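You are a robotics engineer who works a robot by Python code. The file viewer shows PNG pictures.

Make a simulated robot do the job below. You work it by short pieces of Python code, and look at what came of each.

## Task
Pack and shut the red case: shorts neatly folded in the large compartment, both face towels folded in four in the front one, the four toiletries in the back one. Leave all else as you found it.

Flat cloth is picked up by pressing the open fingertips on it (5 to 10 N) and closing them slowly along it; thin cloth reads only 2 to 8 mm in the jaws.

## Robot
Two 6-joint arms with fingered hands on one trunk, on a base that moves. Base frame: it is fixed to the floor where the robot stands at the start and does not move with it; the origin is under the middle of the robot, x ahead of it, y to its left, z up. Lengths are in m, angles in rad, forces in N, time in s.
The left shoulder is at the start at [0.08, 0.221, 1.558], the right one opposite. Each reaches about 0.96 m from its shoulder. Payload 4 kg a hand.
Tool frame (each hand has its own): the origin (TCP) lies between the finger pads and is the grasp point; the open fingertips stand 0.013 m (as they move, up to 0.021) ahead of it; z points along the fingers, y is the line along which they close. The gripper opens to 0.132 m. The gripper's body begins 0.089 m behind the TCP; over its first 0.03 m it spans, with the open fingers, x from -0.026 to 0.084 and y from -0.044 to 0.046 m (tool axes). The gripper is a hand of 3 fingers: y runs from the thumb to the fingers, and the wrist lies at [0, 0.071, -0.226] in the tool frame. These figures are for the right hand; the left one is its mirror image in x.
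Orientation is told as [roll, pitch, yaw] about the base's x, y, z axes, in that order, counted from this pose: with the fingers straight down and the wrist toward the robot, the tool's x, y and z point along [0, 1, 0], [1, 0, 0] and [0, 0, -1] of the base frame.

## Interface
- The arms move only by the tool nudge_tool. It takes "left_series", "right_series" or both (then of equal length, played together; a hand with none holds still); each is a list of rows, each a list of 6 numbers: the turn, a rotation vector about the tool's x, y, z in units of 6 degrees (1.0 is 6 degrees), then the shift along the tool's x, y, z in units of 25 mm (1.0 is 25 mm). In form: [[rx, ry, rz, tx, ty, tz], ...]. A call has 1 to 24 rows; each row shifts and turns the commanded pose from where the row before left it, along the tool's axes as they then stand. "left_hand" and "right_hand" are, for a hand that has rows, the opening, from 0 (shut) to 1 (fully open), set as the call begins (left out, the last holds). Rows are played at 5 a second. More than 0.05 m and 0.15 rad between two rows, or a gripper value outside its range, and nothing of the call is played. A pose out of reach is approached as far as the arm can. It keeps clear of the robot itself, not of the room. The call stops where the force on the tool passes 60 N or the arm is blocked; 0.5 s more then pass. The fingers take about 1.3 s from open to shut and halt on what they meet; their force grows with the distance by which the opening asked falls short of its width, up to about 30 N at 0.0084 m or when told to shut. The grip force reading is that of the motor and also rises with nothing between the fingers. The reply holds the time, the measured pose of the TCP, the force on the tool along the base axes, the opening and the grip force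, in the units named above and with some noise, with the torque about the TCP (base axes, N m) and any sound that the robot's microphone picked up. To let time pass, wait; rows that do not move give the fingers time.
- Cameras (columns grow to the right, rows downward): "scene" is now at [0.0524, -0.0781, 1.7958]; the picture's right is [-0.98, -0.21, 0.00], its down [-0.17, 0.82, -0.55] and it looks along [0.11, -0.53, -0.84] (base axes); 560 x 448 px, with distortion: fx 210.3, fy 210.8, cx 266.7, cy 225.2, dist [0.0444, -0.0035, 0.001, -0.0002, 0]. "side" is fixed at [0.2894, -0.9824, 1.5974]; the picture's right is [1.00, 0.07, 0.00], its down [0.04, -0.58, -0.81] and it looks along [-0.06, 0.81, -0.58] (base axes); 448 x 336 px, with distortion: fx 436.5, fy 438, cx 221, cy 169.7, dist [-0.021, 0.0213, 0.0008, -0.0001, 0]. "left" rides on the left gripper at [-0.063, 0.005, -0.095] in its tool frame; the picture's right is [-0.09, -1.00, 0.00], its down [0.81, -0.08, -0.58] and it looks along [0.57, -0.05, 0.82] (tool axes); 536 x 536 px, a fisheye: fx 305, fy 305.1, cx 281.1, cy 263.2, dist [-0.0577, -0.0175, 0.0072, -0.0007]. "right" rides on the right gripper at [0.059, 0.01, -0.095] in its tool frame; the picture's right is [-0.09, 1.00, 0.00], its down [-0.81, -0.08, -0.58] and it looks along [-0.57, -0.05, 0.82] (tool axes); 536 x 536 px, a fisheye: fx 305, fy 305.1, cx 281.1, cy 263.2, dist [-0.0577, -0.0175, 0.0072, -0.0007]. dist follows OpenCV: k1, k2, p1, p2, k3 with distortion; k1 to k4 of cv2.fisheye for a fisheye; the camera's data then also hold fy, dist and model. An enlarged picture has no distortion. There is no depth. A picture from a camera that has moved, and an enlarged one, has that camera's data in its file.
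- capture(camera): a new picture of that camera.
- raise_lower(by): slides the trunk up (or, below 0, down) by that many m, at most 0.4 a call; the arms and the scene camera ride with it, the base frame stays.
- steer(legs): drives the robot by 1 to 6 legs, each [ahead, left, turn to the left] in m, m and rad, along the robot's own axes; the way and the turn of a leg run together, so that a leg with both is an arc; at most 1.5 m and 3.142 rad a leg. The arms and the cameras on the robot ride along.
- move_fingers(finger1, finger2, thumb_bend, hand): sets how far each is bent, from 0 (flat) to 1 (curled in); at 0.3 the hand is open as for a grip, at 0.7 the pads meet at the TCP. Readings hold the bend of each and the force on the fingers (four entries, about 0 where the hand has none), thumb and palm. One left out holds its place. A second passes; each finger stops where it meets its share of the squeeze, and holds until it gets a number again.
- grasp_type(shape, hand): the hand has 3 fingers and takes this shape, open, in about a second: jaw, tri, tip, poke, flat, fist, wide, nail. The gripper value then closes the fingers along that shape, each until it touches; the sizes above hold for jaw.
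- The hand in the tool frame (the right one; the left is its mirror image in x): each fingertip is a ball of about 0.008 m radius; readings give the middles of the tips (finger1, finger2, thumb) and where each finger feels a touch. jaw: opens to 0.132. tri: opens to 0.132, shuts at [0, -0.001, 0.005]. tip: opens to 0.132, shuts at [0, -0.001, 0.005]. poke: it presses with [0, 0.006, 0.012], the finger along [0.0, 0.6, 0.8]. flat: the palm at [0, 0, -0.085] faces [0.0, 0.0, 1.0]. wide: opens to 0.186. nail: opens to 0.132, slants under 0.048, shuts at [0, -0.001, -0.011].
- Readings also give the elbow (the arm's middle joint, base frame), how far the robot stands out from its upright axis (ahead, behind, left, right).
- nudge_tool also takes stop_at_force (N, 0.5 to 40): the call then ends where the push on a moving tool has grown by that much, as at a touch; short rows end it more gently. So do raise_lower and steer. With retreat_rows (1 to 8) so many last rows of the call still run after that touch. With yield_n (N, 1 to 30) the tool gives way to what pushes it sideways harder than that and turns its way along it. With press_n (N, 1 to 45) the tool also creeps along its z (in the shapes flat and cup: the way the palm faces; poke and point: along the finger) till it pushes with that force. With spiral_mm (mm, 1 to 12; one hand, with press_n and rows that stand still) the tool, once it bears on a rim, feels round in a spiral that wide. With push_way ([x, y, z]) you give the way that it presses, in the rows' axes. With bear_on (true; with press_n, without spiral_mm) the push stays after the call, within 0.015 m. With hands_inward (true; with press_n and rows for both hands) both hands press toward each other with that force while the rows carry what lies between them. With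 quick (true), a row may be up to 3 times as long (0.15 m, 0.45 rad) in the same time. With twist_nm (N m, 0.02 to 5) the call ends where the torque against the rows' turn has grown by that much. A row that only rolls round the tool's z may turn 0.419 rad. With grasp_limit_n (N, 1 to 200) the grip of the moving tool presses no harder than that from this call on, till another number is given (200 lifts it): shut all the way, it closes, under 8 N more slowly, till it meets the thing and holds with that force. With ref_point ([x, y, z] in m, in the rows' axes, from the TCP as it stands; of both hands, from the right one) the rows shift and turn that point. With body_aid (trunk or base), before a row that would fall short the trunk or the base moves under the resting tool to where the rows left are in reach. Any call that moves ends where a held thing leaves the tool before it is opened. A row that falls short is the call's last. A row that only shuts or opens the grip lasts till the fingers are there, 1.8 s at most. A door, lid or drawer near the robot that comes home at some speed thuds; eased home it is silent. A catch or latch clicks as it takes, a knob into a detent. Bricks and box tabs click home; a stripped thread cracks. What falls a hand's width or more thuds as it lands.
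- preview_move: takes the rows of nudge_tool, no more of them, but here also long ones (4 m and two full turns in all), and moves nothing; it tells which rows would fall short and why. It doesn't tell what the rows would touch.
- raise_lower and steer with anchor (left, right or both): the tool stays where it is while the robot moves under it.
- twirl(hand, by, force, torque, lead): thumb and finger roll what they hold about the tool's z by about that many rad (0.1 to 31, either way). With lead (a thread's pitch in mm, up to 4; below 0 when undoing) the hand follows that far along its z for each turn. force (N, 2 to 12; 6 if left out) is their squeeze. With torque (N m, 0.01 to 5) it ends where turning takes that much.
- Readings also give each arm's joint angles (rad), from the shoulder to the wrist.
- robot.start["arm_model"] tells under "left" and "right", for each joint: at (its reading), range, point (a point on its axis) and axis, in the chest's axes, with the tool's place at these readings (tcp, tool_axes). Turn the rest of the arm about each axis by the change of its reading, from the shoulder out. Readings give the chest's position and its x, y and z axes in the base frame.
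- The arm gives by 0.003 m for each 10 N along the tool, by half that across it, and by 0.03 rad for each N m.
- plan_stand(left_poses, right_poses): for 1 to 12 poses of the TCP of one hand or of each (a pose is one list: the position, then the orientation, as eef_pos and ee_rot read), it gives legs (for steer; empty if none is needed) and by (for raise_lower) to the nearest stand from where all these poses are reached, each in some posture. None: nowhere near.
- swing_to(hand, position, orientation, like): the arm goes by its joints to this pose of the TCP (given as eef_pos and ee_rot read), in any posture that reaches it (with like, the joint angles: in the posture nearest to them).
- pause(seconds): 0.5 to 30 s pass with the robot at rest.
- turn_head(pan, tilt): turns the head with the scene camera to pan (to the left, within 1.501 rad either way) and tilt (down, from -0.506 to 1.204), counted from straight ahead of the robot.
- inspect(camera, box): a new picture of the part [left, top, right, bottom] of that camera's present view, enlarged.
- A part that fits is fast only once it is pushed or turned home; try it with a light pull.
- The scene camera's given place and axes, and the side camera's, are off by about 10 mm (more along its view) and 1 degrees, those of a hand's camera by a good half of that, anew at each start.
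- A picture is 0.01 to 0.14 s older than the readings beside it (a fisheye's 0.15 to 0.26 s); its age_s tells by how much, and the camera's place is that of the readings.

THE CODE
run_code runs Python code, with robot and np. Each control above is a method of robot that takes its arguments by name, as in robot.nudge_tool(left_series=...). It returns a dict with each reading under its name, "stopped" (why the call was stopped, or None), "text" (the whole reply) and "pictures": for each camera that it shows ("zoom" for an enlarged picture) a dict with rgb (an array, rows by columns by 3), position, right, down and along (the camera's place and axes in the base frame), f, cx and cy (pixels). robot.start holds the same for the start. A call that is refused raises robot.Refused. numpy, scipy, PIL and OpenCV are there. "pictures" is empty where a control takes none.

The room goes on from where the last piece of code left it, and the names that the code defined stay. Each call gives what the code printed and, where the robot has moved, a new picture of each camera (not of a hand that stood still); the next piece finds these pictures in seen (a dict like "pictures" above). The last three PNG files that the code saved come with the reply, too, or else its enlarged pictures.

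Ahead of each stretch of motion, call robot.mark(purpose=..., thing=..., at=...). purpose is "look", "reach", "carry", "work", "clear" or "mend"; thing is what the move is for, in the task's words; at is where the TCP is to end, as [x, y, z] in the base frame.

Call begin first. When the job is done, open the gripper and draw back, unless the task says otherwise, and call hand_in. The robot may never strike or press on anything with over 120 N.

Request:
begin()

```text
The code runs in /workdir/runs/start0.
t: 0.0
left_eef_pos: [0.567, -0.0447, 0.9853]
left_ee_rot: [0.002, 0.002, 0.0]
left_force: [0.0, 0.0, 0.0]
left_wrist_torque: [0.0, 0.0, 0.0]
left_width: 0.1318
left_gripper_force: 0.1
left_shape: jaw
left_bend: [0.3, 0.3, 0.3]
left_finger forces: [0.0, 0.1, 0.1, 0.1, 0.1, 0.1]
left_fingertips: [[-0.0115, 0.074, 0.0046], [0.0115, 0.0736, 0.0052], [0.0006, -0.075, 0.0037]]
left_joint angles: [-0.447, 0.752, 0.0, 0.642, 0.312, -2.021, 0.492]
left_elbow: [0.336, 0.098, 1.31]
right_eef_pos: [0.6004, -0.2218, 0.9423]
right_ee_rot: [0.0, 0.0, 0.002]
right_force: [0.0, 0.0, 0.0]
right_wrist_torque: [0.0, 0.0, 0.0]
right_width: 0.1318
right_gripper_force: 0.1
right_shape: jaw
right_bend: [0.3, 0.3, 0.3]
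right_finger forces: [0.1, 0.0, 0.0, 0.1, 0.0, 0.1]
right_fingertips: [[0.0119, 0.0741, 0.0053], [-0.012, 0.0737, 0.0054], [-0.0003, -0.0753, 0.0034]]
right_joint angles: [0.0, 0.677, 0.0, 0.651, -0.002, -2.023, -0.002]
right_elbow: [0.344, -0.221, 1.29]
trunk travel left (down, up): [-0.811, 0.029]
robot x, y, heading: [0.0012, 0.0008, 0.0]
stands out: [0.73, 0.29, 0.32, 0.29]
chest position: [0.0054, -0.0012, 1.5582]
chest axes: [[1.0, 0.0, -0.0035], [0.0, 1.0, 0.0008], [0.0035, -0.0008, 1.0]]
head pan, tilt: [-1.363, 0.993]
at 0 s; pictures: scene, right, left, side
```

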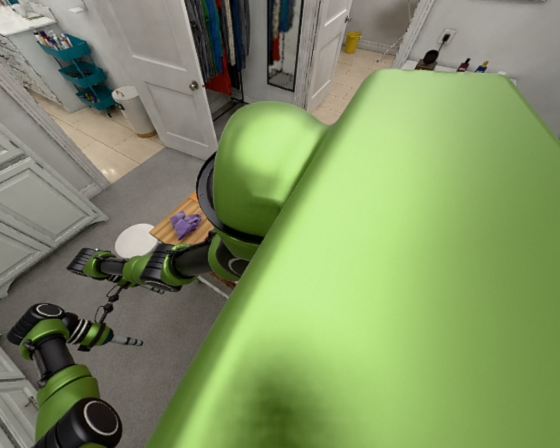

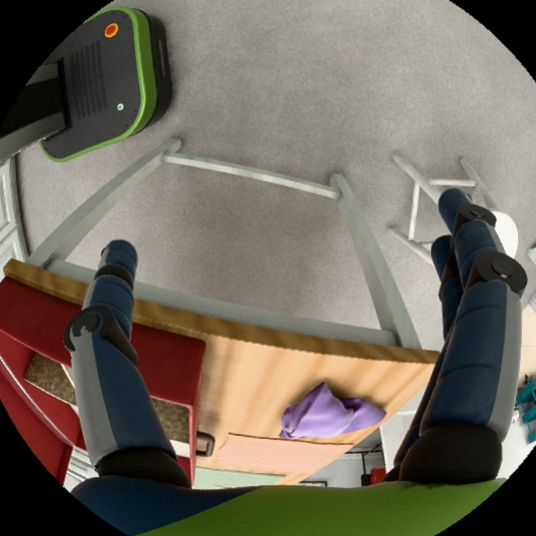

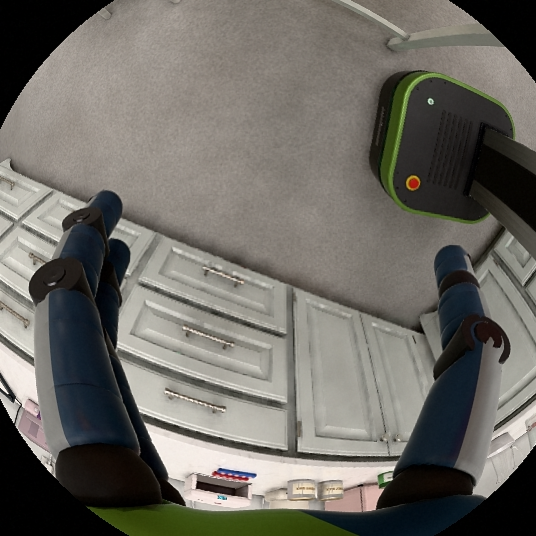

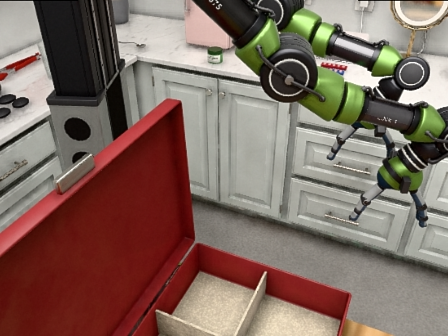

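```python
import json, os
from PIL import Image
s=robot.start
print(s.keys())
print(s['text'] if 'text' in s else '')
print(s['arm_model'])
for k,p in s['pictures'].items():
    print(k,{a:(b if a!='rgb' else b.shape) for a,b in p.items()})
print(os.getcwd(), os.listdir('.'))
print([m for m in dir(robot) if not m.startswith('_')])
for k in ['scene','side','right']:
    im=Image.fromarray(s['pictures'][k]['rgb'])
    im.resize((im.width*2,im.height*2),Image.LANCZOS).save(f's_{k}.png')
```

```text
dict_keys(['stopped', 'text', 't', 'left_eef_pos', 'left_ee_rot', 'left_force', 'left_wrist_torque', 'left_width', 'left_gripper_force', 'left_shape', 'left_bend', 'left_finger forces', 'left_fingertips', 'left_joint angles', 'left_elbow', 'right_eef_pos', 'right_ee_rot', 'right_force', 'right_wrist_torque', 'right_width', 'right_gripper_force', 'right_shape', 'right_bend', 'right_finger forces', 'right_fingertips', 'right_joint angles', 'right_elbow', 'trunk travel left (down, up)', 'robot x, y, heading', 'stands out', 'chest position', 'chest axes', 'head pan, tilt', 'pictures', 'arm_model'])
t: 0.0
left_eef_pos: [0.567, -0.0447, 0.9853]
left_ee_rot: [0.002, 0.002, 0.0]
left_force: [0.0, 0.0, 0.0]
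left_wrist_torque: [0.0, 0.0, 0.0]
left_width: 0.1318
left_gripper_force: 0.1
left_shape: jaw
left_bend: [0.3, 0.3, 0.3]
left_finger forces: [0.0, 0.1, 0.1, 0.1, 0.1, 0.1]
left_fingertips: [[-0.0115, 0.074, 0.0046], [0.0115, 0.0736, 0.0052], [0.0006, -0.075, 0.0037]]
left_joint angles: [-0.447, 0.752, 0.0, 0.642, 0.312, -2.021, 0.492]
left_elbow: [0.336, 0.098, 1.31]
right_eef_pos: [0.6004, -0.2218, 0.9423]
right_ee_rot: [0.0, 0.0, 0.002]
right_force: [0.0, 0.0, 0.0]
right_wrist_torque: [0.0, 0.0, 0.0]
right_width: 0.1318
right_gripper_force: 0.1
right_shape: jaw
right_bend: [0.3, 0.3, 0.3]
right_finger forces: [0.1, 0.0, 0.0, 0.1, 0.0, 0.1]
right_fingertips: [[0.0119, 0.0741, 0.0053], [-0.012, 0.0737, 0.0054], [-0.0003, -0.0753, 0.0034]]
right_joint angles: [0.0, 0.677, 0.0, 0.651, -0.002, -2.023, -0.002]
right_elbow: [0.344, -0.221, 1.29]
trunk travel left (down, up): [-0.811, 0.029]
robot x, y, heading: [0.0012, 0.0008, 0.0]
stands out: [0.73, 0.29, 0.32, 0.29]
chest position: [0.0054, -0.0012, 1.5582]
chest axes: [[1.0, 0.0, -0.0035], [0.0, 1.0, 0.0008], [0.0035, -0.0008, 1.0]]
head pan, tilt: [-1.363, 0.993]
{'left': {'at': [-0.44611, 0.75189, 0.0, 0.6428, 0.31224, -2.02144, 0.49183], 'range': [[-1.8675, 1.8675], [-1.15192, 2.16421], [0.0, 0.0], [0.03491, 2.56563], [-2.86234, 2.86234], [-2.00713, 2.00713], [-3.00197, 3.00197]], 'point': [[0.0742, 0.2221, 0.1038], [0.0746, 0.2221, 0.0002], [0.1442, 0.1888, -0.0817], [0.3315, 0.0994, -0.2467], [0.4229, 0.0557, -0.3029], [0.6296, -0.0431, -0.3428], [0.5849, -0.0431, -0.3967]], 'axis': [[-0.0035, 0.0008, 1.0], [-0.4315, -0.9021, -0.0008], [0.0, 0.0, 0.0], [-0.4315, -0.9021, -0.0008], [-0.8888, 0.4249, 0.1717], [-0.3631, -0.8815, 0.3019], [0.6388, 0.0003, 0.7693]], 'slides': [False, False, False, False, False, False, False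], 'tcp': [0.5601, -0.0432, -0.5688], 'tool_axes': [[-0.0002, 1.0, -0.0002], [1.0, 0.0002, 0.0051], [0.0051, -0.0002, -1.0]]}, 'right': {'at': [-0.00017, 0.67666, 0.0, 0.65066, -0.00192, -2.02284, -0.00157], 'range': [[-1.8675, 1.8675], [-1.15192, 2.16421], [0.0, 0.0], [0.03491, 2.56563], [-2.86234, 2.86234], [-2.00713, 2.00713], [-3.00197, 3.00197]], 'point': [[0.0742, -0.2195, 0.1042], [0.0746, -0.2196, 0.0006], [0.1453, -0.2197, -0.0869], [0.3399, -0.2198, -0.2671], [0.4372, -0.2198, -0.3299], [0.6631, -0.2199, -0.3852], [0.6185, -0.22, -0.4391]], 'axis': [[0.0035, -0.0008, -1.0], [0.0001, -1.0, 0.0008], [0.0, 0.0, 0.0], [0.0001, -1.0, 0.0008], [0.9714, -0.0001, -0.2376], [0.0005, -1.0, 0.0026], [-0.6381, -0.0023, -0.77]], 'slides': [False, False, False, False, False, False, False], 'tcp': [0.5938, -0.2203, -0.6112], 'tool_axes': [[-0.0018, 1.0, -0.0015], [1.0, 0.0018, 0.0062], [0.0062, -0.0015, -1.0]]}}
scene {'position': array([ 0.0524, -0.0781,  1.7958]), 'right': array([-0.9784, -0.2065,  0.0033]), 'down': array([-0.1748,  0.8196, -0.5456]), 'along': array([ 0.11  , -0.5344, -0.8381]), 'f': 210.3, 'cx': 266.7, 'cy': 225.2, 'fy': 210.8, 'dist': array([ 0.0444, -0.0035,  0.001 , -0.0002,  0.    ]), 'model': 'radial', 'age_s': 0.096, 'rgb': (448, 560, 3)}
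right {'position': array([ 0.6099, -0.1631,  1.0365]), 'right': array([ 9.957e-01, -9.310e-02,  3.000e-04]), 'down': array([-0.0762, -0.8134,  0.5766]), 'along': array([-0.0534, -0.5741, -0.817 ]), 'f': 305.0, 'cx': 281.1, 'cy': 263.2, 'fy': 305.1, 'dist': array([-0.0577, -0.0175,  0.0072, -0.0007]), 'model': 'fisheye', 'age_s': 0.227, 'rgb': (536, 536, 3)}
left {'position': array([ 0.5713, -0.1072,  1.0791]), 'right': array([-0.9957, -0.0925,  0.0014]), 'down': array([-0.0749,  0.8143,  0.5757]), 'along': array([-0.0543,  0.573 , -0.8178]), 'f': 305.0, 'cx': 281.1, 'cy': 263.2, 'fy': 305.1, 'dist': array([-0.0577, -0.0175,  0.0072, -0.0007]), 'model': 'fisheye', 'age_s': 0.197, 'rgb': (536, 536, 3)}
side {'position': array([ 0.2894, -0.9824,  1.5974]), 'right': array([0.9975, 0.0713, 0.    ]), 'down': array([ 0.0415, -0.5805, -0.8132]), 'along': array([-0.058 ,  0.8111, -0.582 ]), 'f': 436.5, 'cx': 221.0, 'cy': 169.7, 'fy': 438.0, 'dist': array([-0.021 ,  0.0213,  0.0008, -0.0001,  0.    ]), 'model': 'radial', 'age_s': 0.097, 'rgb': (336, 448, 3)}
/workdir/runs/start0 ['now.json', '.link', '.new', '.mark', '.shown', 'printed.txt', 'pics']
['Refused', 'start']
at 0 s; pictures: s_scene.png, s_side.png, s_right.png
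```

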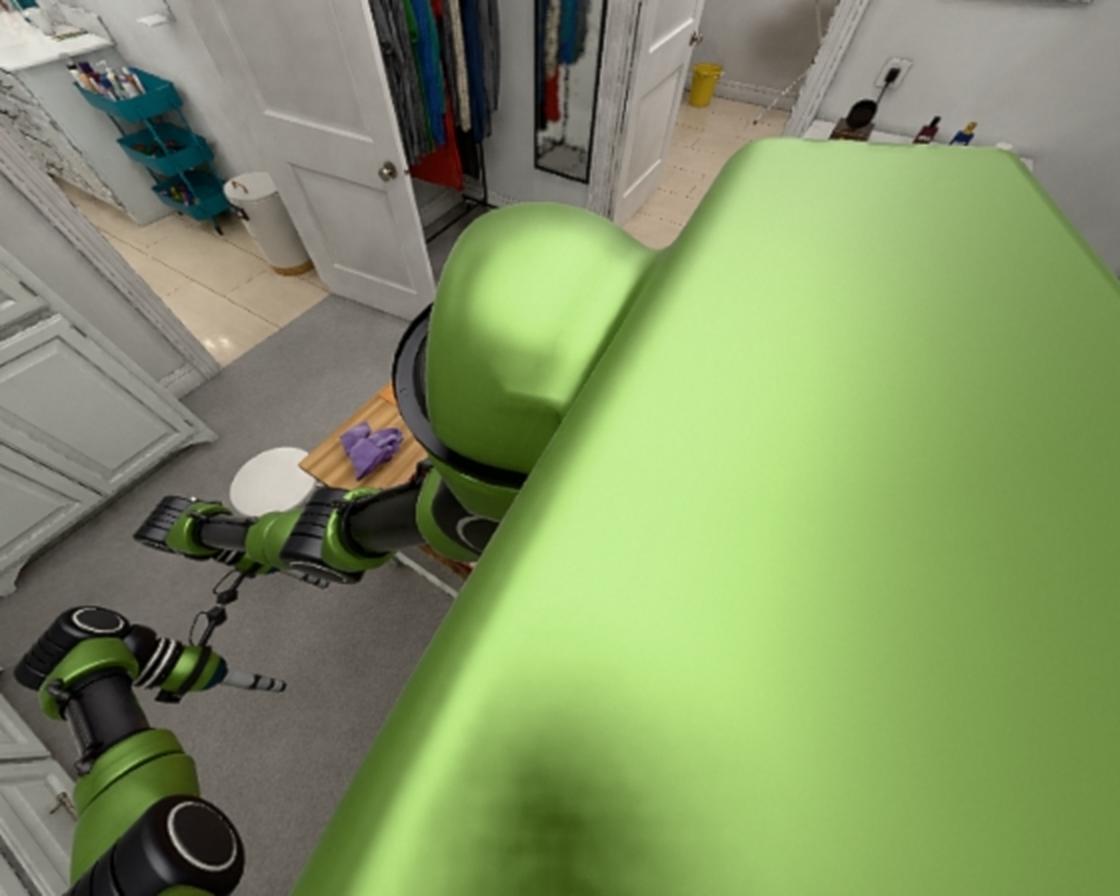

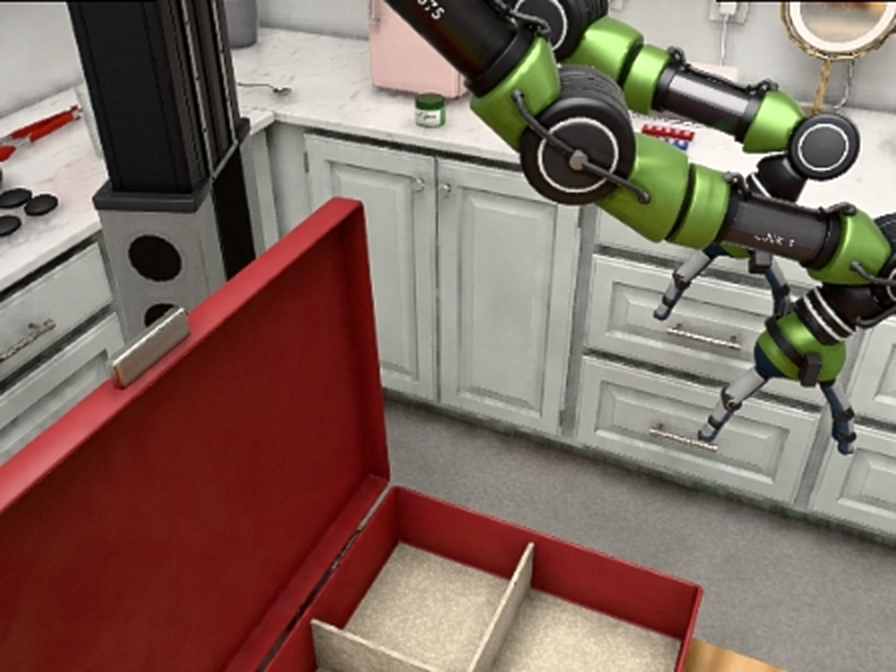

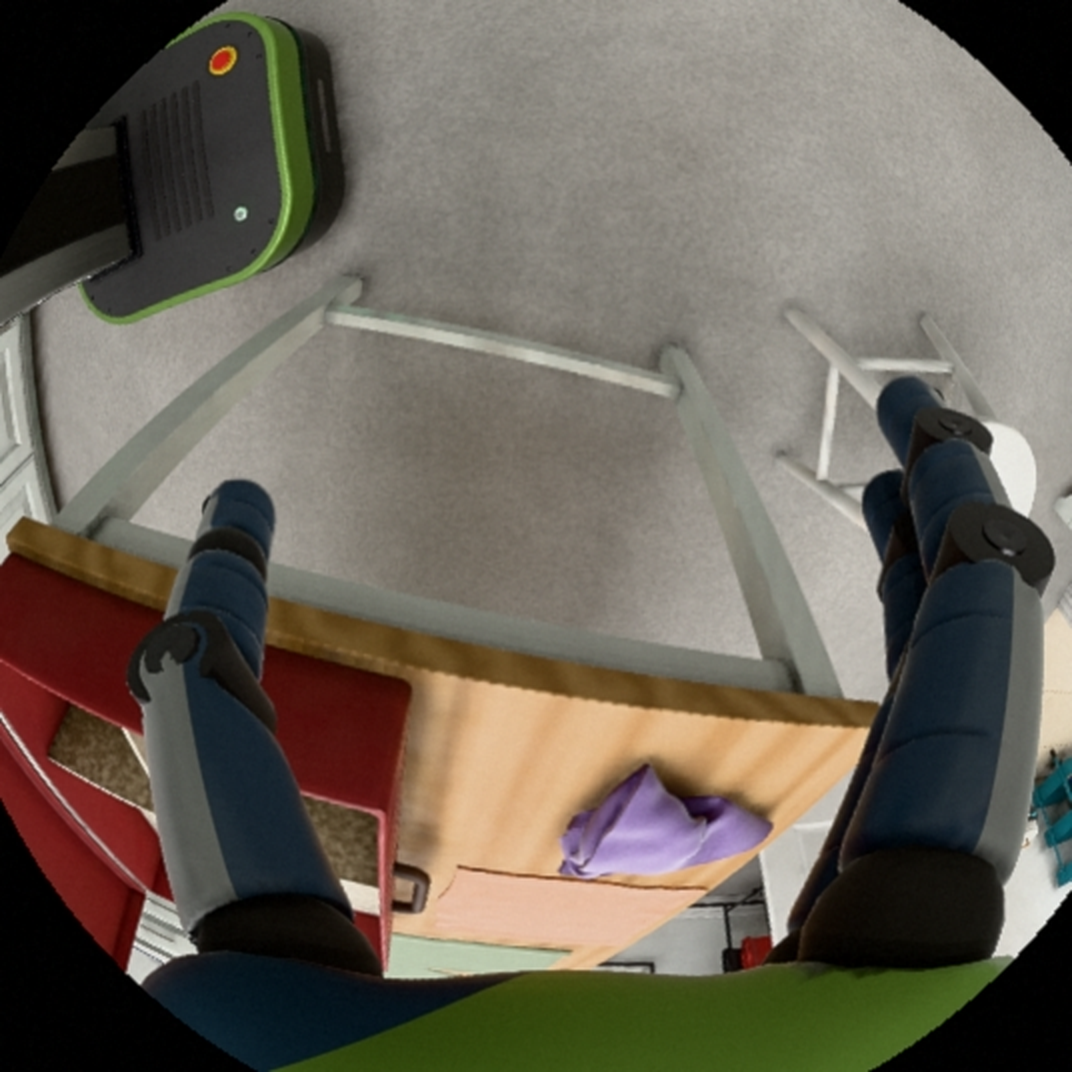

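```python
lib = r'''
import numpy as np, cv2
from PIL import Image, ImageDraw
from scipy.spatial.transform import Rotation as Rot
np.set_printoptions(precision=4,suppress=True,linewidth=160)
def Kof(p): return np.array([[p['f'],0,p['cx']],[0,p.get('fy',p['f']),p['cy']],[0,0,1.]])
def Rof(p): return np.stack([p['right'],p['down'],p['along']],1)
def rays(p,uv):
    uv=np.array(uv,float).reshape(-1,2)
    if p.get('model')=='fisheye':
        x=(uv[:,0]-p['cx'])/p['f']; y=(uv[:,1]-p['cy'])/p.get('fy',p['f'])
        rd=np.hypot(x,y); th=rd.copy(); k=p['dist']
        for _ in range(20):
            f=th*(1+k[0]*th**2+k[1]*th**4+k[2]*th**6+k[3]*th**8)-rd
            df=1+3*k[0]*th**2+5*k[1]*th**4+7*k[2]*th**6+9*k[3]*th**8
            th=th-f/df
        s=np.sin(th)/np.maximum(rd,1e-9)
        d=np.stack([x*s,y*s,np.cos(th)],1)
    else:
        D=p.get('dist',None)
        if D is None or p.get('model') is None: D=np.zeros(5)
        n=cv2.undistortPointsIter(uv.reshape(-1,1,2),Kof(p),np.array(D,float),None,None,(3,50,1e-9)).reshape(-1,2)
        d=np.c_[n,np.ones(len(n))]; d/=np.linalg.norm(d,axis=1,keepdims=True)
    return d@Rof(p).T
def onz(p,uv,z):
    d=rays(p,uv); t=(z-p['position'][2])/d[:,2]
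    return p['position']+d*t[:,None]
def proj(p,P):
    P=np.array(P,float).reshape(-1,3); c=(P-p['position'])@Rof(p)
    if p.get('model')=='fisheye':
        r=np.hypot(c[:,0],c[:,1]); th=np.arctan2(r,c[:,2]); k=p['dist']
        rd=th*(1+k[0]*th**2+k[1]*th**4+k[2]*th**6+k[3]*th**8)
        s=rd/np.maximum(r,1e-9); x=c[:,0]*s; y=c[:,1]*s
        bad=th>1.5
    else:
        x=c[:,0]/c[:,2]; y=c[:,1]/c[:,2]; bad=(c[:,2]<=0.01)|(x*x+y*y>5)
        D=p.get('dist',None)
        if D is not None and p.get('model') is not None:
            r2=x*x+y*y; g=1+D[0]*r2+D[1]*r2**2+D[4]*r2**3
            x,y=x*g+2*D[2]*x*y+D[3]*(r2+2*x*x), y*g+D[2]*(r2+2*y*y)+2*D[3]*x*y
    uv=np.stack([x*p['f']+p['cx'],y*p.get('fy',p['f'])+p['cy']],1); uv[bad]=-1e4
    return uv
def tri(obs):
    A=np.zeros((3,3)); b=np.zeros(3); L=[]
    for p,uv in obs:
        d=rays(p,uv)[0]; M=np.eye(3)-np.outer(d,d); A+=M; b+=M@p['position']; L.append((M,p['position']))
    X=np.linalg.solve(A,b)
    return X,[float(np.linalg.norm(M@(X-o))) for M,o in L]
def ortho(p,z,xr,yr,res=0.002,grid=0.1,T=None,lab=True):
    # picture: up = +x, left = +y (of frame T: 4x4 frame->base)
    xs=np.arange(xr[1],xr[0],-res); ys=np.arange(yr[1],yr[0],-res)
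    X,Y=np.meshgrid(xs,ys,indexing='ij'); P=np.stack([X.ravel(),Y.ravel(),np.full(X.size,z)],1)
    if T is not None: P=P@T[:3,:3].T+T[:3,3]
    uv=proj(p,P).reshape(X.shape+(2,)).astype(np.float32)
    im=cv2.remap(p['rgb'],uv[...,0],uv[...,1],cv2.INTER_CUBIC)
    im=Image.fromarray(im)
    if grid:
        d=ImageDraw.Draw(im,'RGBA')
        for x in np.arange(np.ceil(xr[0]/grid)*grid,xr[1],grid):
            v=(xr[1]-x)/res; d.line([(0,v),(im.width,v)],fill=(0,0,255,70)); d.text((2,v-11),f'{x:.2f}',fill=(255,255,0,255),stroke_width=1,stroke_fill=(0,0,0))
        for y in np.arange(np.ceil(yr[0]/grid)*grid,yr[1],grid):
            u=(yr[1]-y)/res; d.line([(u,0),(u,im.height)],fill=(0,0,255,70)); d.text((u+2,2),f'{y:.2f}',fill=(255,255,0,255),stroke_width=1,stroke_fill=(0,0,0))
    return im
'''
open('lib.py','w').write(lib); exec(lib)
P0=robot.start['pictures']
r=P0['right']; sc=P0['scene']
print('feet',onz(r,np.array([[355,285],[672,352],[790,315],[925,318],[782,458]])/2,0))
print('table corner',tri([(r,[880/2,727/2]),(sc,[299/2,465/2])]))
for z in (0.7,0.75,0.8):
    print(z,onz(r,np.array([[8,548],[880,727],[710,888],[560,966]])/2,z))
print('stool',onz(sc,np.array([[275,483],[230,490],[280,448]])/2,0.6))
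ortho(sc,0,(-1,3),(-3.5,1.2),0.005,0.5).save('o1.png')
ortho(r,0,(-1,3),(-3.5,1.2),0.005,0.5).save('o2.png')
ortho(P0['left'],0,(-1,3),(-2.5,2.2),0.005,0.5).save('o3.png')
```

```text
feet [[ 0.2237 -0.3333  0.    ]
 [ 0.7745 -0.5277  0.    ]
 [ 1.0006 -0.4597  0.    ]
 [ 1.3116 -0.4517  0.    ]
 [ 1.0034 -0.7636  0.    ]]
table corner (array([ 0.8108, -0.5364,  0.7987]), [0.010172025851223903, 0.010172025851223898])
0.7 [[-0.0403 -0.3708  0.7   ]
 [ 0.9134 -0.7034  0.7   ]
 [ 0.7628 -1.1492  0.7   ]
 [ 0.4565 -1.7463  0.7   ]]
0.75 [[ 0.0563 -0.3399  0.75  ]
 [ 0.8683 -0.6231  0.75  ]
 [ 0.7401 -1.0027  0.75  ]
 [ 0.4793 -1.511   0.75  ]]
0.8 [[ 0.1529 -0.3091  0.8   ]
 [ 0.8232 -0.5428  0.8   ]
 [ 0.7174 -0.8561  0.8   ]
 [ 0.5021 -1.2758  0.8   ]]
stool [[ 0.9859 -0.5496  0.6   ]
 [ 1.1061 -0.4995  0.6   ]
 [ 1.0405 -0.6737  0.6   ]]
at 0 s; pictures: o1.png, o2.png, o3.png
```

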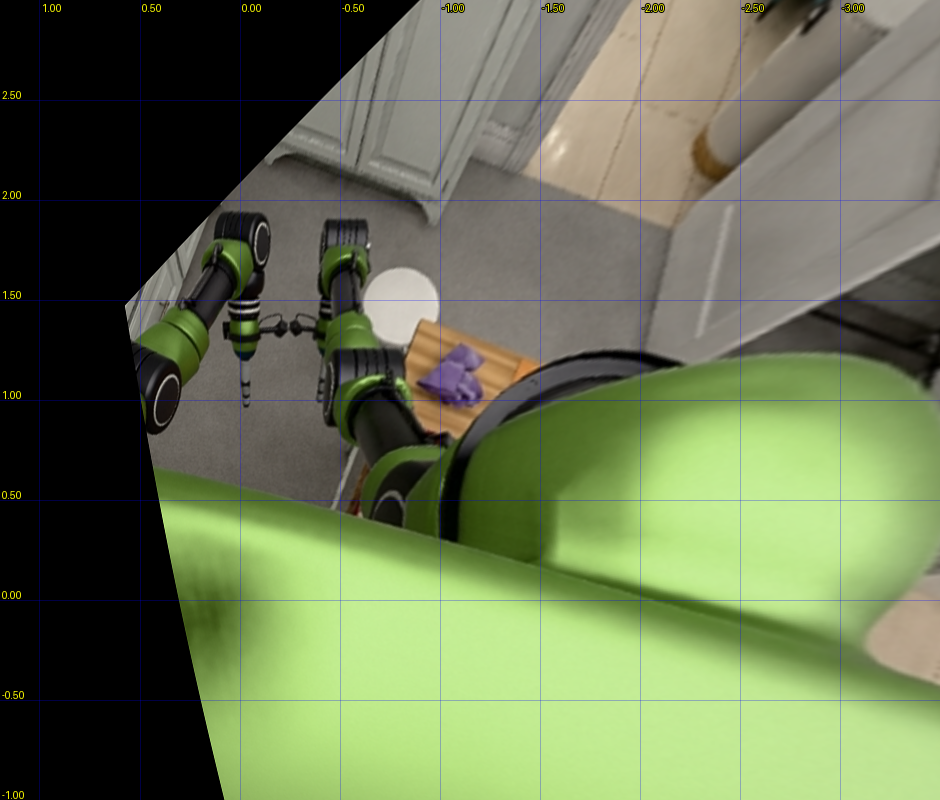

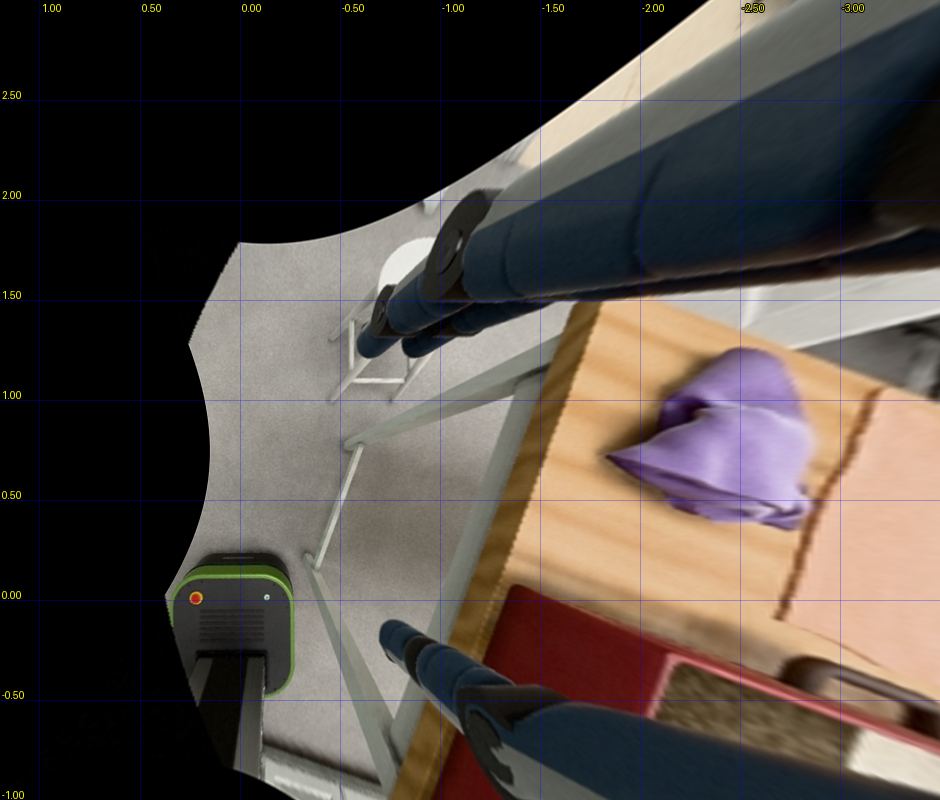

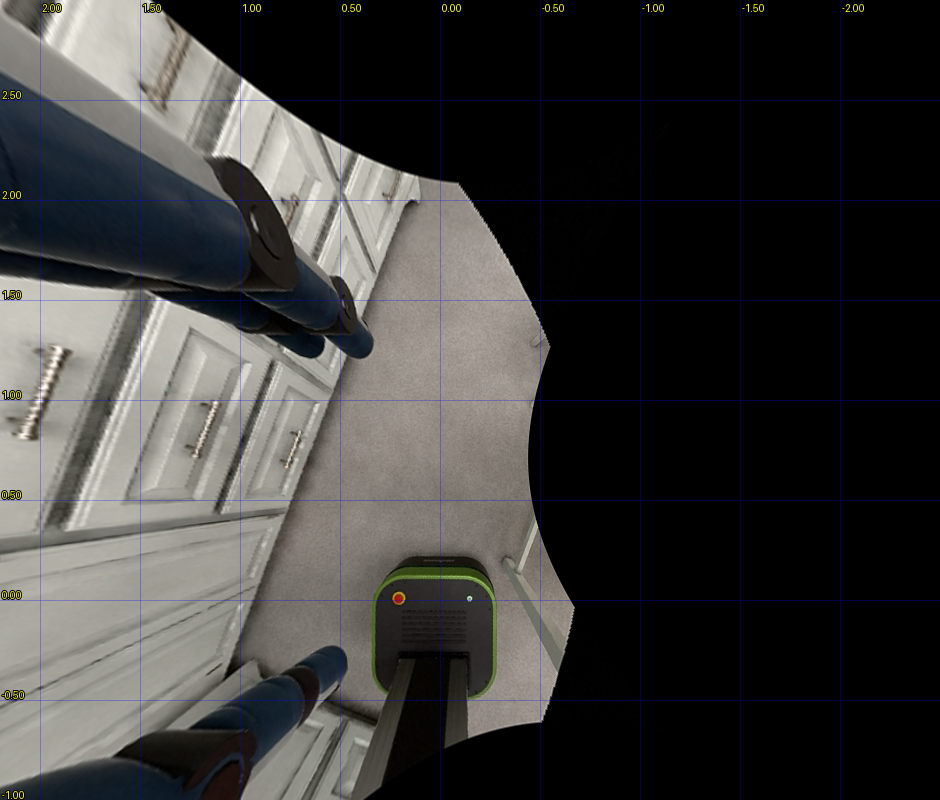

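```python
robot.mark(purpose="look",thing="the way to the table's front",at=[0.6004,-0.2218,0.9423])
o=robot.turn_head(pan=-0.35,tilt=0.75)
print(o['text'])
p=robot.capture(camera='scene')['pictures']['scene']
a=np.radians(-19.3); TR=np.eye(4); TR[:3,:3]=Rot.from_euler('z',a).as_matrix()
ortho(p,0,(-0.5,3),(-3,1.5),0.004,0.25,T=TR).save('o1.png')
sc1=p
```

```text
t: 1.7
left_eef_pos: [0.5664, -0.0443, 0.985]
left_ee_rot: [0.002, 0.003, 0.0]
left_force: [0.0, -0.2, 0.1]
left_wrist_torque: [0.04, 0.0, 0.0]
left_width: 0.1318
left_gripper_force: 0.1
left_shape: jaw
left_bend: [0.3, 0.3, 0.3]
left_finger forces: [0.1, 0.1, 0.1, 0.1, 0.0, 0.0]
left_fingertips: [[-0.0115, 0.074, 0.0046], [0.0115, 0.0736, 0.0052], [0.0006, -0.075, 0.0037]]
left_joint angles: [-0.447, 0.75, 0.0, 0.646, 0.312, -2.023, 0.492]
left_elbow: [0.336, 0.0989, 1.31]
right_eef_pos: [0.6005, -0.2215, 0.9422]
right_ee_rot: [0.0, 0.002, 0.002]
right_force: [-0.8, 0.5, 0.1]
right_wrist_torque: [-0.08, -0.14, 0.02]
right_width: 0.1318
right_gripper_force: 0.1
right_shape: jaw
right_bend: [0.3, 0.3, 0.3]
right_finger forces: [0.0, 0.0, 0.0, 0.0, 0.0, 0.0]
right_fingertips: [[0.0119, 0.0741, 0.0053], [-0.012, 0.0737, 0.0054], [-0.0003, -0.0753, 0.0034]]
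right_joint angles: [0.0, 0.679, 0.0, 0.646, -0.002, -2.021, -0.002]
right_elbow: [0.345, -0.221, 1.29]
trunk travel left (down, up): [-0.811, 0.029]
robot x, y, heading: [0.0012, 0.0008, 0.0]
stands out: [0.73, 0.29, 0.32, 0.29]
chest position: [0.0055, -0.0012, 1.5582]
chest axes: [[1.0, 0.0, -0.0035], [0.0, 1.0, 0.0008], [0.0035, -0.0008, 1.0]]
head pan, tilt: [-0.349, 0.75]
at 2 s; pictures: scene, side, o1.png
```

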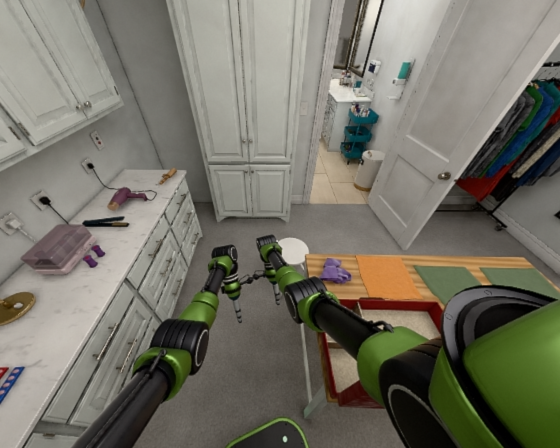

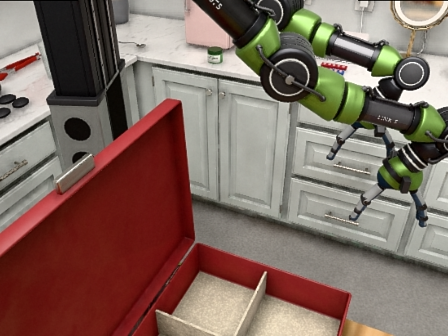

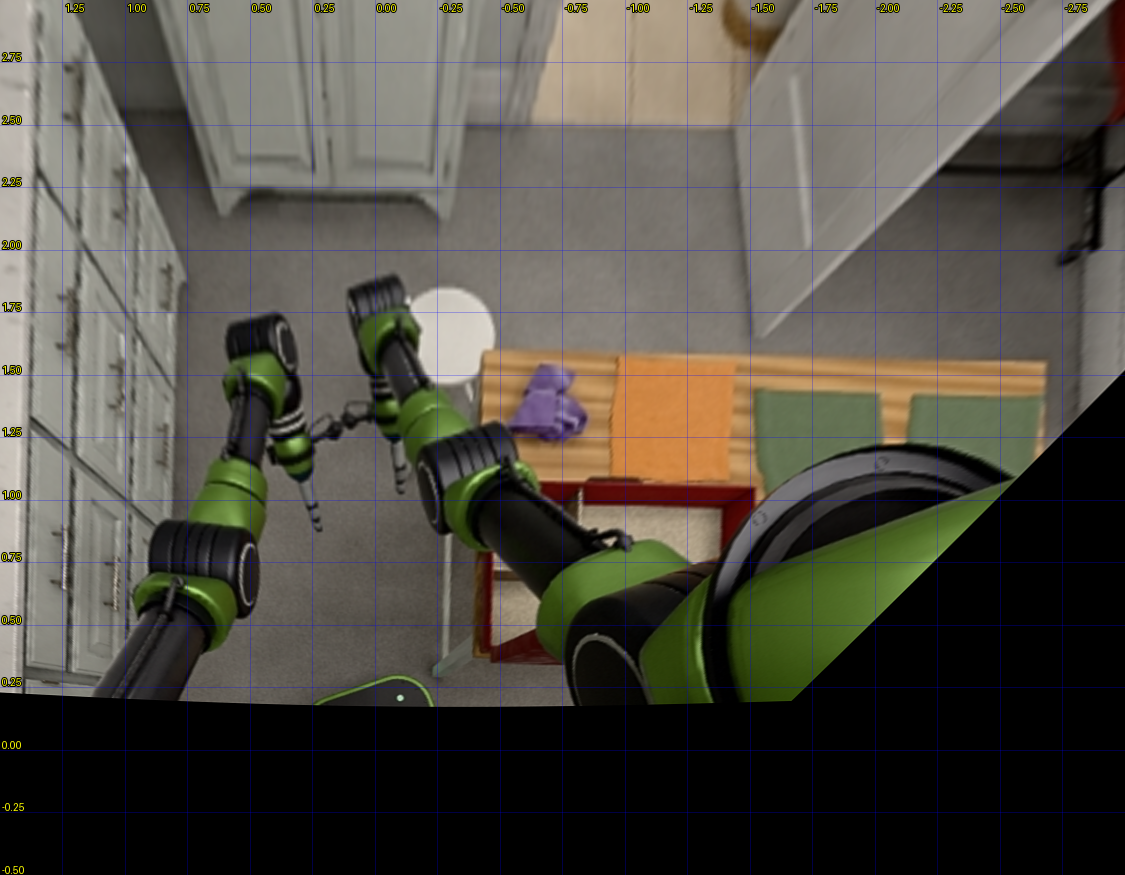

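```python
z1=robot.inspect(camera='scene',box=[190,190,340,310])['pictures']['zoom']
z2=robot.inspect(camera='scene',box=[300,230,560,420])['pictures']['zoom']
z3=robot.inspect(camera='right',box=[370,130,536,296])['pictures']['zoom']
for z in (z1,z2,z3): print({a:(b if a!='rgb' else b.shape) for a,b in z.items()})
```

```text
{'position': array([ 0.1246, -0.0336,  1.8165]), 'right': array([-0.3426, -0.9395,  0.0005]), 'down': array([-0.6434,  0.2342, -0.7289]), 'along': array([ 0.6847, -0.25  , -0.6847]), 'f': 787.0, 'cx': 286.1, 'cy': 131.2, 'age_s': 0.095, 'rgb': (445, 560, 3)}
{'position': array([ 0.1246, -0.0336,  1.8165]), 'right': array([-0.3426, -0.9395,  0.0005]), 'down': array([-0.6434,  0.2342, -0.7289]), 'along': array([ 0.6847, -0.25  , -0.6847]), 'f': 484.3, 'cx': -74.2, 'cy': 2.0, 'age_s': 0.095, 'rgb': (445, 560, 3)}
{'position': array([ 0.6101, -0.1628,  1.0365]), 'right': array([ 0.9957, -0.0931, -0.001 ]), 'down': array([-0.0755, -0.8138,  0.5761]), 'along': array([-0.0544, -0.5735, -0.8174]), 'f': 477.1, 'cx': -144.8, 'cy': 407.9, 'age_s': 0.226, 'rgb': (536, 536, 3)}
at 2 s; pictures: 005_zoom.png, 006_zoom.png, 007_zoom.png
```

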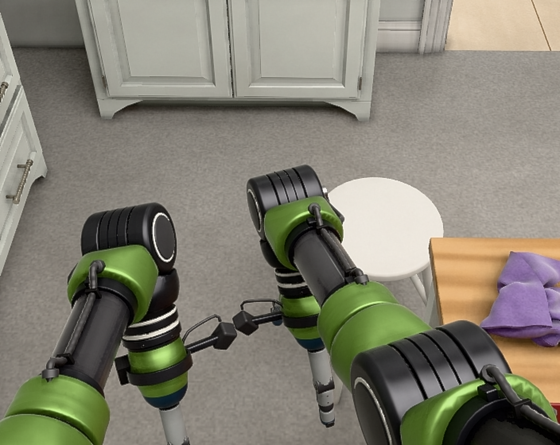

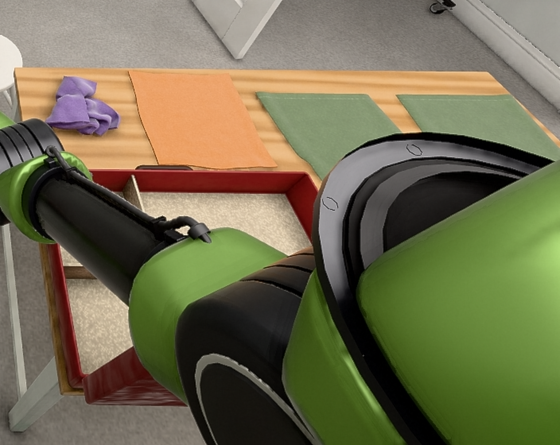

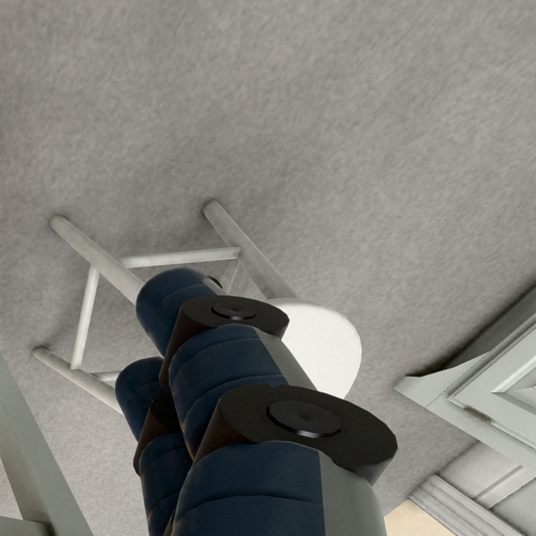

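```python
def toR(P): return (np.array(P).reshape(-1,3))@TR[:3,:3]
print('stool feet',toR(onz(z3,[[57,222],[211,207],[40,353]],0.005)))
print('wardrobe foot (right cam)',toR(onz(z3,[[396,386],[404,377]],0.0)))
print('wardrobe feet (scene)',toR(onz(z1,[[102,119],[112,119],[358,121],[370,121]],0.0)))
print('counter foot',toR(onz(z1,[[46,177]],0.0)))
print('wall',toR(onz(z1,[[380,54],[445,54]],0.0)))
print('door',toR(onz(z2,[[236,58],[242,58]],0.01)))
print('table far leg', toR(onz(z2,[[18,428]],0.0)))
for z in (0.4,0.45,0.5): 
    print(z,'seat scene',toR(onz(z1,[[385,178],[443,230],[385,279]],z)), toR(onz(z3,[[361,345],[290,298],[345,400]],z)))
print('table',toR(onz(z2,[[15,68],[489,72]],0.8)))
zb=robot.inspect(camera='left',box=[350,40,536,250])['pictures']['zoom']
zc=robot.inspect(camera='right',box=[20,0,200,180])['pictures']['zoom']
zd=robot.inspect(camera='scene',box=[200,360,340,448])['pictures']['zoom']
```

```text
stool feet [[ 1.0964 -0.0987  0.005 ]
 [ 1.3869  0.0038  0.005 ]
 [ 1.2029 -0.389   0.005 ]]
wardrobe foot (right cam) [[ 2.1375 -0.258   0.    ]
 [ 2.1335 -0.231   0.    ]]
wardrobe feet (scene) [[ 2.1312  0.614   0.    ]
 [ 2.1307  0.5797  0.    ]
 [ 2.1102 -0.2625  0.    ]
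 [ 2.1097 -0.3036  0.    ]]
counter foot [[1.8594 0.7485 0.    ]]
wall [[ 2.4824 -0.375   0.    ]
 [ 2.4795 -0.6197  0.    ]]
door [[ 1.6363 -1.5161  0.01  ]
 [ 1.6359 -1.5453  0.01  ]]
table far leg [[ 0.2988 -0.2545  0.    ]]
0.4 seat scene [[ 1.4645 -0.2528  0.4   ]
 [ 1.2974 -0.3701  0.4   ]
 [ 1.1609 -0.2211  0.4   ]] [[ 1.4416 -0.0936  0.4   ]
 [ 1.2836 -0.0569  0.4   ]
 [ 1.4993 -0.1815  0.4   ]]
0.45 seat scene [[ 1.4174 -0.2436  0.45  ]
 [ 1.2562 -0.3567  0.45  ]
 [ 1.1245 -0.213   0.45  ]] [[ 1.3778 -0.0825  0.45  ]
 [ 1.2322 -0.0487  0.45  ]
 [ 1.431  -0.1634  0.45  ]]
0.5 seat scene [[ 1.3702 -0.2343  0.5   ]
 [ 1.2149 -0.3433  0.5   ]
 [ 1.0881 -0.2048  0.5   ]] [[ 1.3141 -0.0713  0.5   ]
 [ 1.1809 -0.0404  0.5   ]
 [ 1.3627 -0.1454  0.5   ]]
table [[ 0.9497 -0.2404  0.8   ]
 [ 0.9205 -1.4986  0.8   ]]
at 2 s; pictures: 008_zoom.png, 009_zoom.png, 010_zoom.png
```

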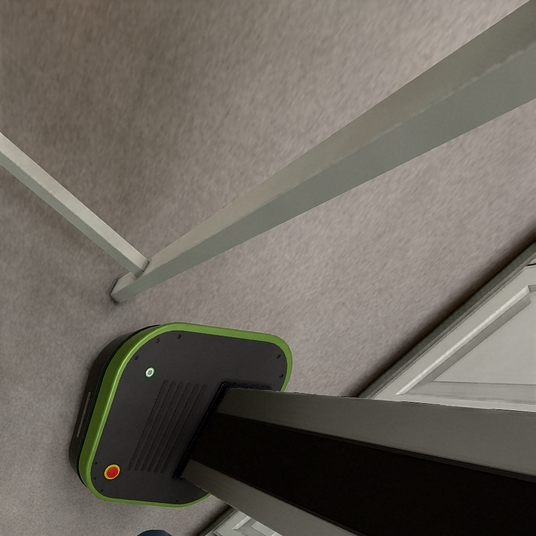

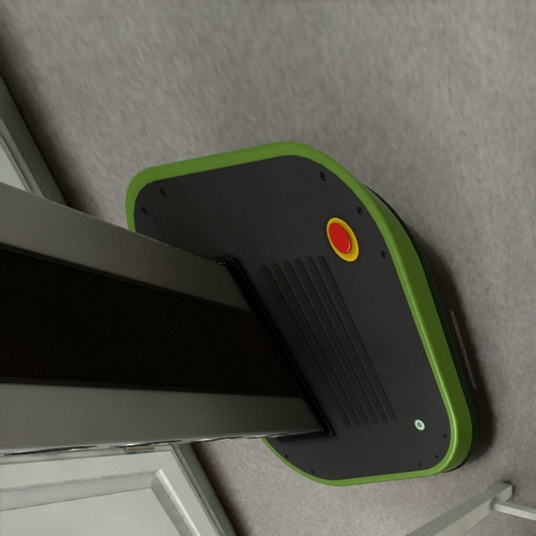

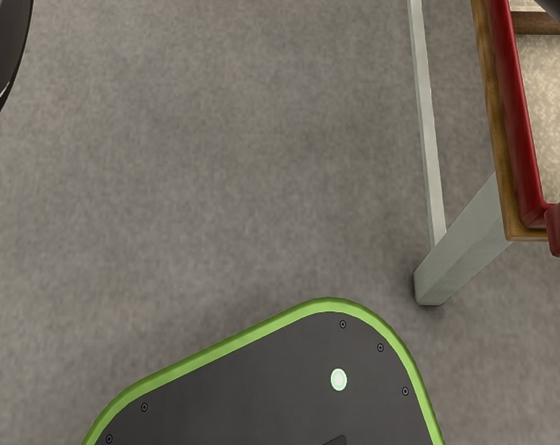

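```python
print('led',tri([(zb,[150,372]),(zc,[419,424]),(zd,[339,379])]))
print('estop',tri([(zb,[112,472]),(zc,[341,238])]))
X,_=tri([(zb,[150,372]),(zc,[419,424]),(zd,[339,379])])
ims=[ortho(z,X[2],(-0.4,0.4),(-0.4,0.4),0.0015,0.1) for z in (zb,zc,zd)]
W=Image.new('RGB',(sum(i.width for i in ims),ims[0].height))
x=0
for i in ims: W.paste(i,(x,0)); x+=i.width
W.save('o1.png')
```

```text
led (array([ 0.157 , -0.1403,  0.2657]), [0.011804693917437093, 0.0102675694551223, 0.005800136044889183])
estop (array([0.0578, 0.1876, 0.0887]), [0.0055220732170134686, 0.005522073217013459])
at 2 s; pictures: o1.png
```

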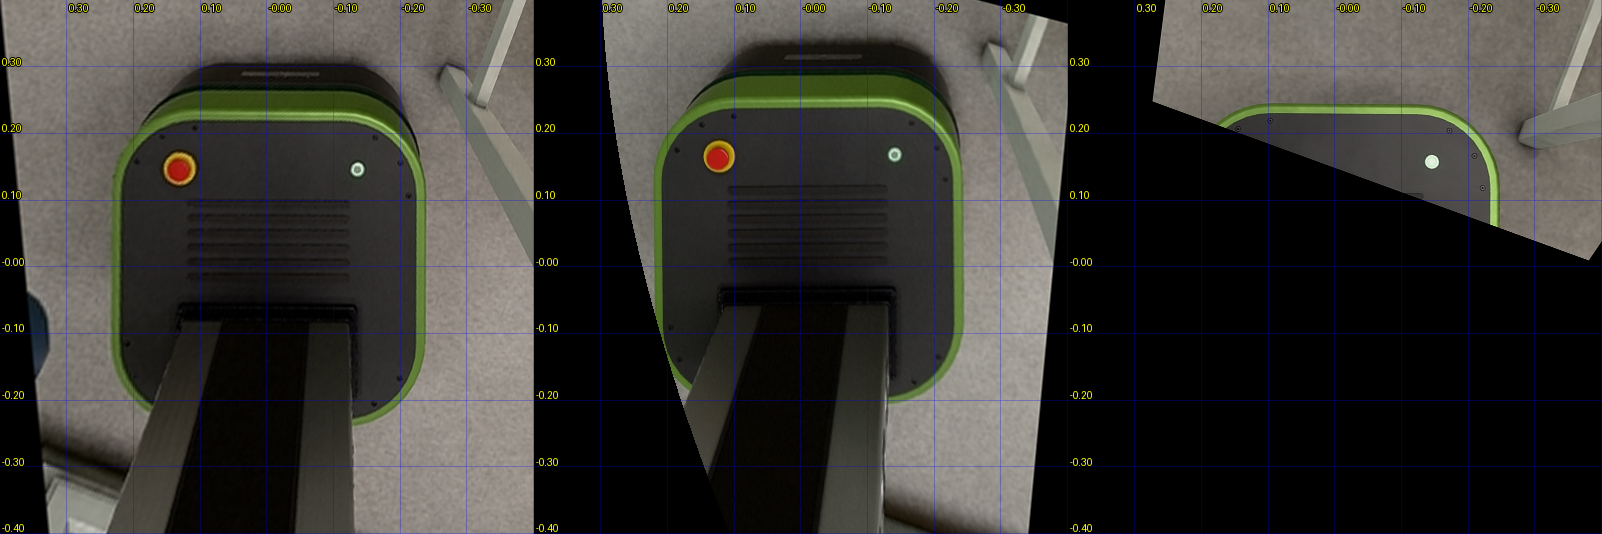

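```python
lib2=r'''
AR=np.radians(-19.3)
def poseR(o):
    x,y,h=o['robot x, y, heading']; q=toR([x,y,0])[0]
    return np.array([q[0],q[1],h-AR])
def leg(a,b):
    d=np.array(b[:2])-a[:2]; th=b[2]-a[2]; th=(th+np.pi)%(2*np.pi)-np.pi
    c,s=np.cos(a[2]),np.sin(a[2]); l=np.array([c*d[0]+s*d[1],-s*d[0]+c*d[1]])
    if abs(th)>1e-6:
        V=np.array([[np.sin(th),-(1-np.cos(th))],[1-np.cos(th),np.sin(th)]])/th
        l=np.linalg.solve(V,l)
    return [float(l[0]),float(l[1]),float(th)]
def sweep(a,L,n=20):
    out=[]
    for t in np.linspace(0,1,n):
        th=L[2]*t; l=np.array(L[:2])*t
        if abs(th)>1e-6: l=np.array([[np.sin(th),-(1-np.cos(th))],[1-np.cos(th),np.sin(th)]])/th@l
        c,s=np.cos(a[2]),np.sin(a[2])
        out.append([a[0]+c*l[0]-s*l[1],a[1]+s*l[0]+c*l[1],a[2]+th])
    return np.array(out)
'''
exec(lib2)
stool=np.array([[1.096,-0.099],[1.387,0.004],[1.203,-0.389],[1.493,-0.287]])
def basepts(h=0.245,r=0.11):
    P=[]
    for k,(sx,sy) in enumerate([(1,1),(-1,1),(-1,-1),(1,-1)]):
        for t in np.linspace(0,np.pi/2,8): P.append([sx*(h-r)+r*np.cos(t+k*np.pi/2),sy*(h-r)+r*np.sin(t+k*np.pi/2)])
    return np.array(P)
upper=np.array([[-0.29,0.17],[-0.29,-0.17],[0,-0.29],[0.73,-0.29],[0.73,0.03],[0.15,0.32],[0,0.32]])
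def clear(q,h=0.245,r=0.11):
    c,s=np.cos(q[2]),np.sin(q[2]); R=np.array([[c,-s],[s,c]])
    l=np.abs((stool-q[:2])@R)-(h-r); ds=(np.linalg.norm(np.maximum(l,0),axis=1)-r-0.018).min()
    B=basepts()@R.T+q[:2]; U=upper@R.T+q[:2]
    dc=0.72-B[:,1].max()
    A=np.vstack([B,U]); dw=np.hypot(np.maximum(2.11-A[:,0],-1),np.maximum(-0.3-A[:,1],0)).min()
    if A[:,0].max()>2.11 and A[A[:,0].argmax(),1]>-0.3: dw=-dw
    return ds,dc,dw
D=np.radians
wp=[poseR(o),np.array([0.95,0.30,0]),np.array([1.42,0.365,D(-50)]),np.array([1.63,0.31,D(-90)])]
legs=[leg(a,b) for a,b in zip(wp[:-1],wp[1:])]
for a,L in zip(wp,legs):
    S=sweep(a,L); print(np.round(L,3),np.array([clear(q) for q in S]).min(0))
```

```text
[ 0.99   0.136 -0.337] [0.1362 0.175  0.43  ]
[ 0.411  0.266 -0.873] [0.0436 0.0325 0.1978]
[ 0.126  0.182 -0.698] [0.0436 0.0547 0.16  ]
at 2 s; pictures: none, as the robot has not moved
```

```python
def fromR(P): return np.array(P,float).reshape(-1,3)@TR[:3,:3].T
def tcp_after(q,rel):
    c,s=np.cos(q[2]),np.sin(q[2])
    return [float(v) for v in fromR([q[0]+c*rel[0]-s*rel[1],q[1]+s*rel[0]+c*rel[1],rel[2]])[0]]
wp=[poseR(o),np.array([0.62,0.22,D(-20)]),np.array([1.10,0.33,D(-90)]),np.array([1.62,0.36,D(-90)])]
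legs=[leg(a,b) for a,b in zip(wp[:-1],wp[1:])]
ok=True
for a,L in zip(wp,legs):
    S=sweep(a,L); c=np.array([clear(q) for q in S]).min(0); print(np.round(L,3),c); ok&=c.min()>0.06
if ok:
    robot.mark(purpose="reach",thing="the table's front, round the stool",at=tcp_after(wp[-1],[0.6,-0.222,0.942]))
    o=robot.steer(legs=legs[:2]); q=poseR(o); print(o['stopped'],q[:2],np.degrees(q[2]))
    pC={k:robot.capture(camera=k)['pictures'][k] for k in ('scene','left','right')}
    if o['stopped'] is None:
        o=robot.steer(legs=[leg(q,wp[3])]); q=poseR(o); print(o['stopped'],q[:2],np.degrees(q[2]))
    print(o['text'])
```

```text
[ 0.63   0.227 -0.686] [0.2934 0.2175 0.7938]
[ 0.197  0.486 -1.222] [0.1161 0.0683 0.69  ]
[-0.03  0.52  0.  ] [0.0715 0.115  0.17  ]
None [1.0868 0.3214] -89.84845997242182
None [1.6224 0.3596] -90.19223464950032
t: 13.1
left_eef_pos: [1.4169, -0.7178, 0.9853]
left_ee_rot: [0.002, 0.003, -1.911]
left_force: [-0.2, 0.0, 0.1]
left_wrist_torque: [-0.01, -0.02, 0.0]
left_width: 0.1318
left_gripper_force: 0.1
left_shape: jaw
left_bend: [0.3, 0.3, 0.3]
left_finger forces: [0.1, 0.1, 0.0, 0.0, 0.0, 0.1]
left_fingertips: [[-0.0115, 0.074, 0.0046], [0.0115, 0.0736, 0.0052], [0.0006, -0.075, 0.0037]]
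left_joint angles: [-0.447, 0.754, 0.0, 0.639, 0.312, -2.021, 0.492]
left_elbow: [1.628, -0.548, 1.311]
right_eef_pos: [1.2391, -0.6904, 0.9424]
right_ee_rot: [0.0, 0.002, -1.909]
right_force: [0.4, 0.9, -0.1]
right_wrist_torque: [-0.13, 0.06, 0.0]
right_width: 0.1318
right_gripper_force: 0.0
right_shape: jaw
right_bend: [0.3, 0.3, 0.3]
right_finger forces: [0.0, 0.0, 0.0, 0.1, 0.1, 0.0]
right_fingertips: [[0.0119, 0.0741, 0.0053], [-0.012, 0.0737, 0.0054], [-0.0003, -0.0753, 0.0034]]
right_joint angles: [0.0, 0.679, 0.0, 0.646, -0.002, -2.021, -0.002]
right_elbow: [1.324, -0.45, 1.29]
trunk travel left (down, up): [-0.811, 0.029]
robot x, y, heading: [1.6501, -0.1968, -1.911]
stands out: [0.73, 0.29, 0.32, 0.29]
chest position: [1.646, -0.2033, 1.5582]
chest axes: [[-0.3341, -0.9425, -0.0033], [0.9425, -0.3341, 0.0], [-0.0011, -0.0031, 1.0]]
head pan, tilt: [-0.349, 0.75]
at 13 s; pictures: scene, right, left, side
```

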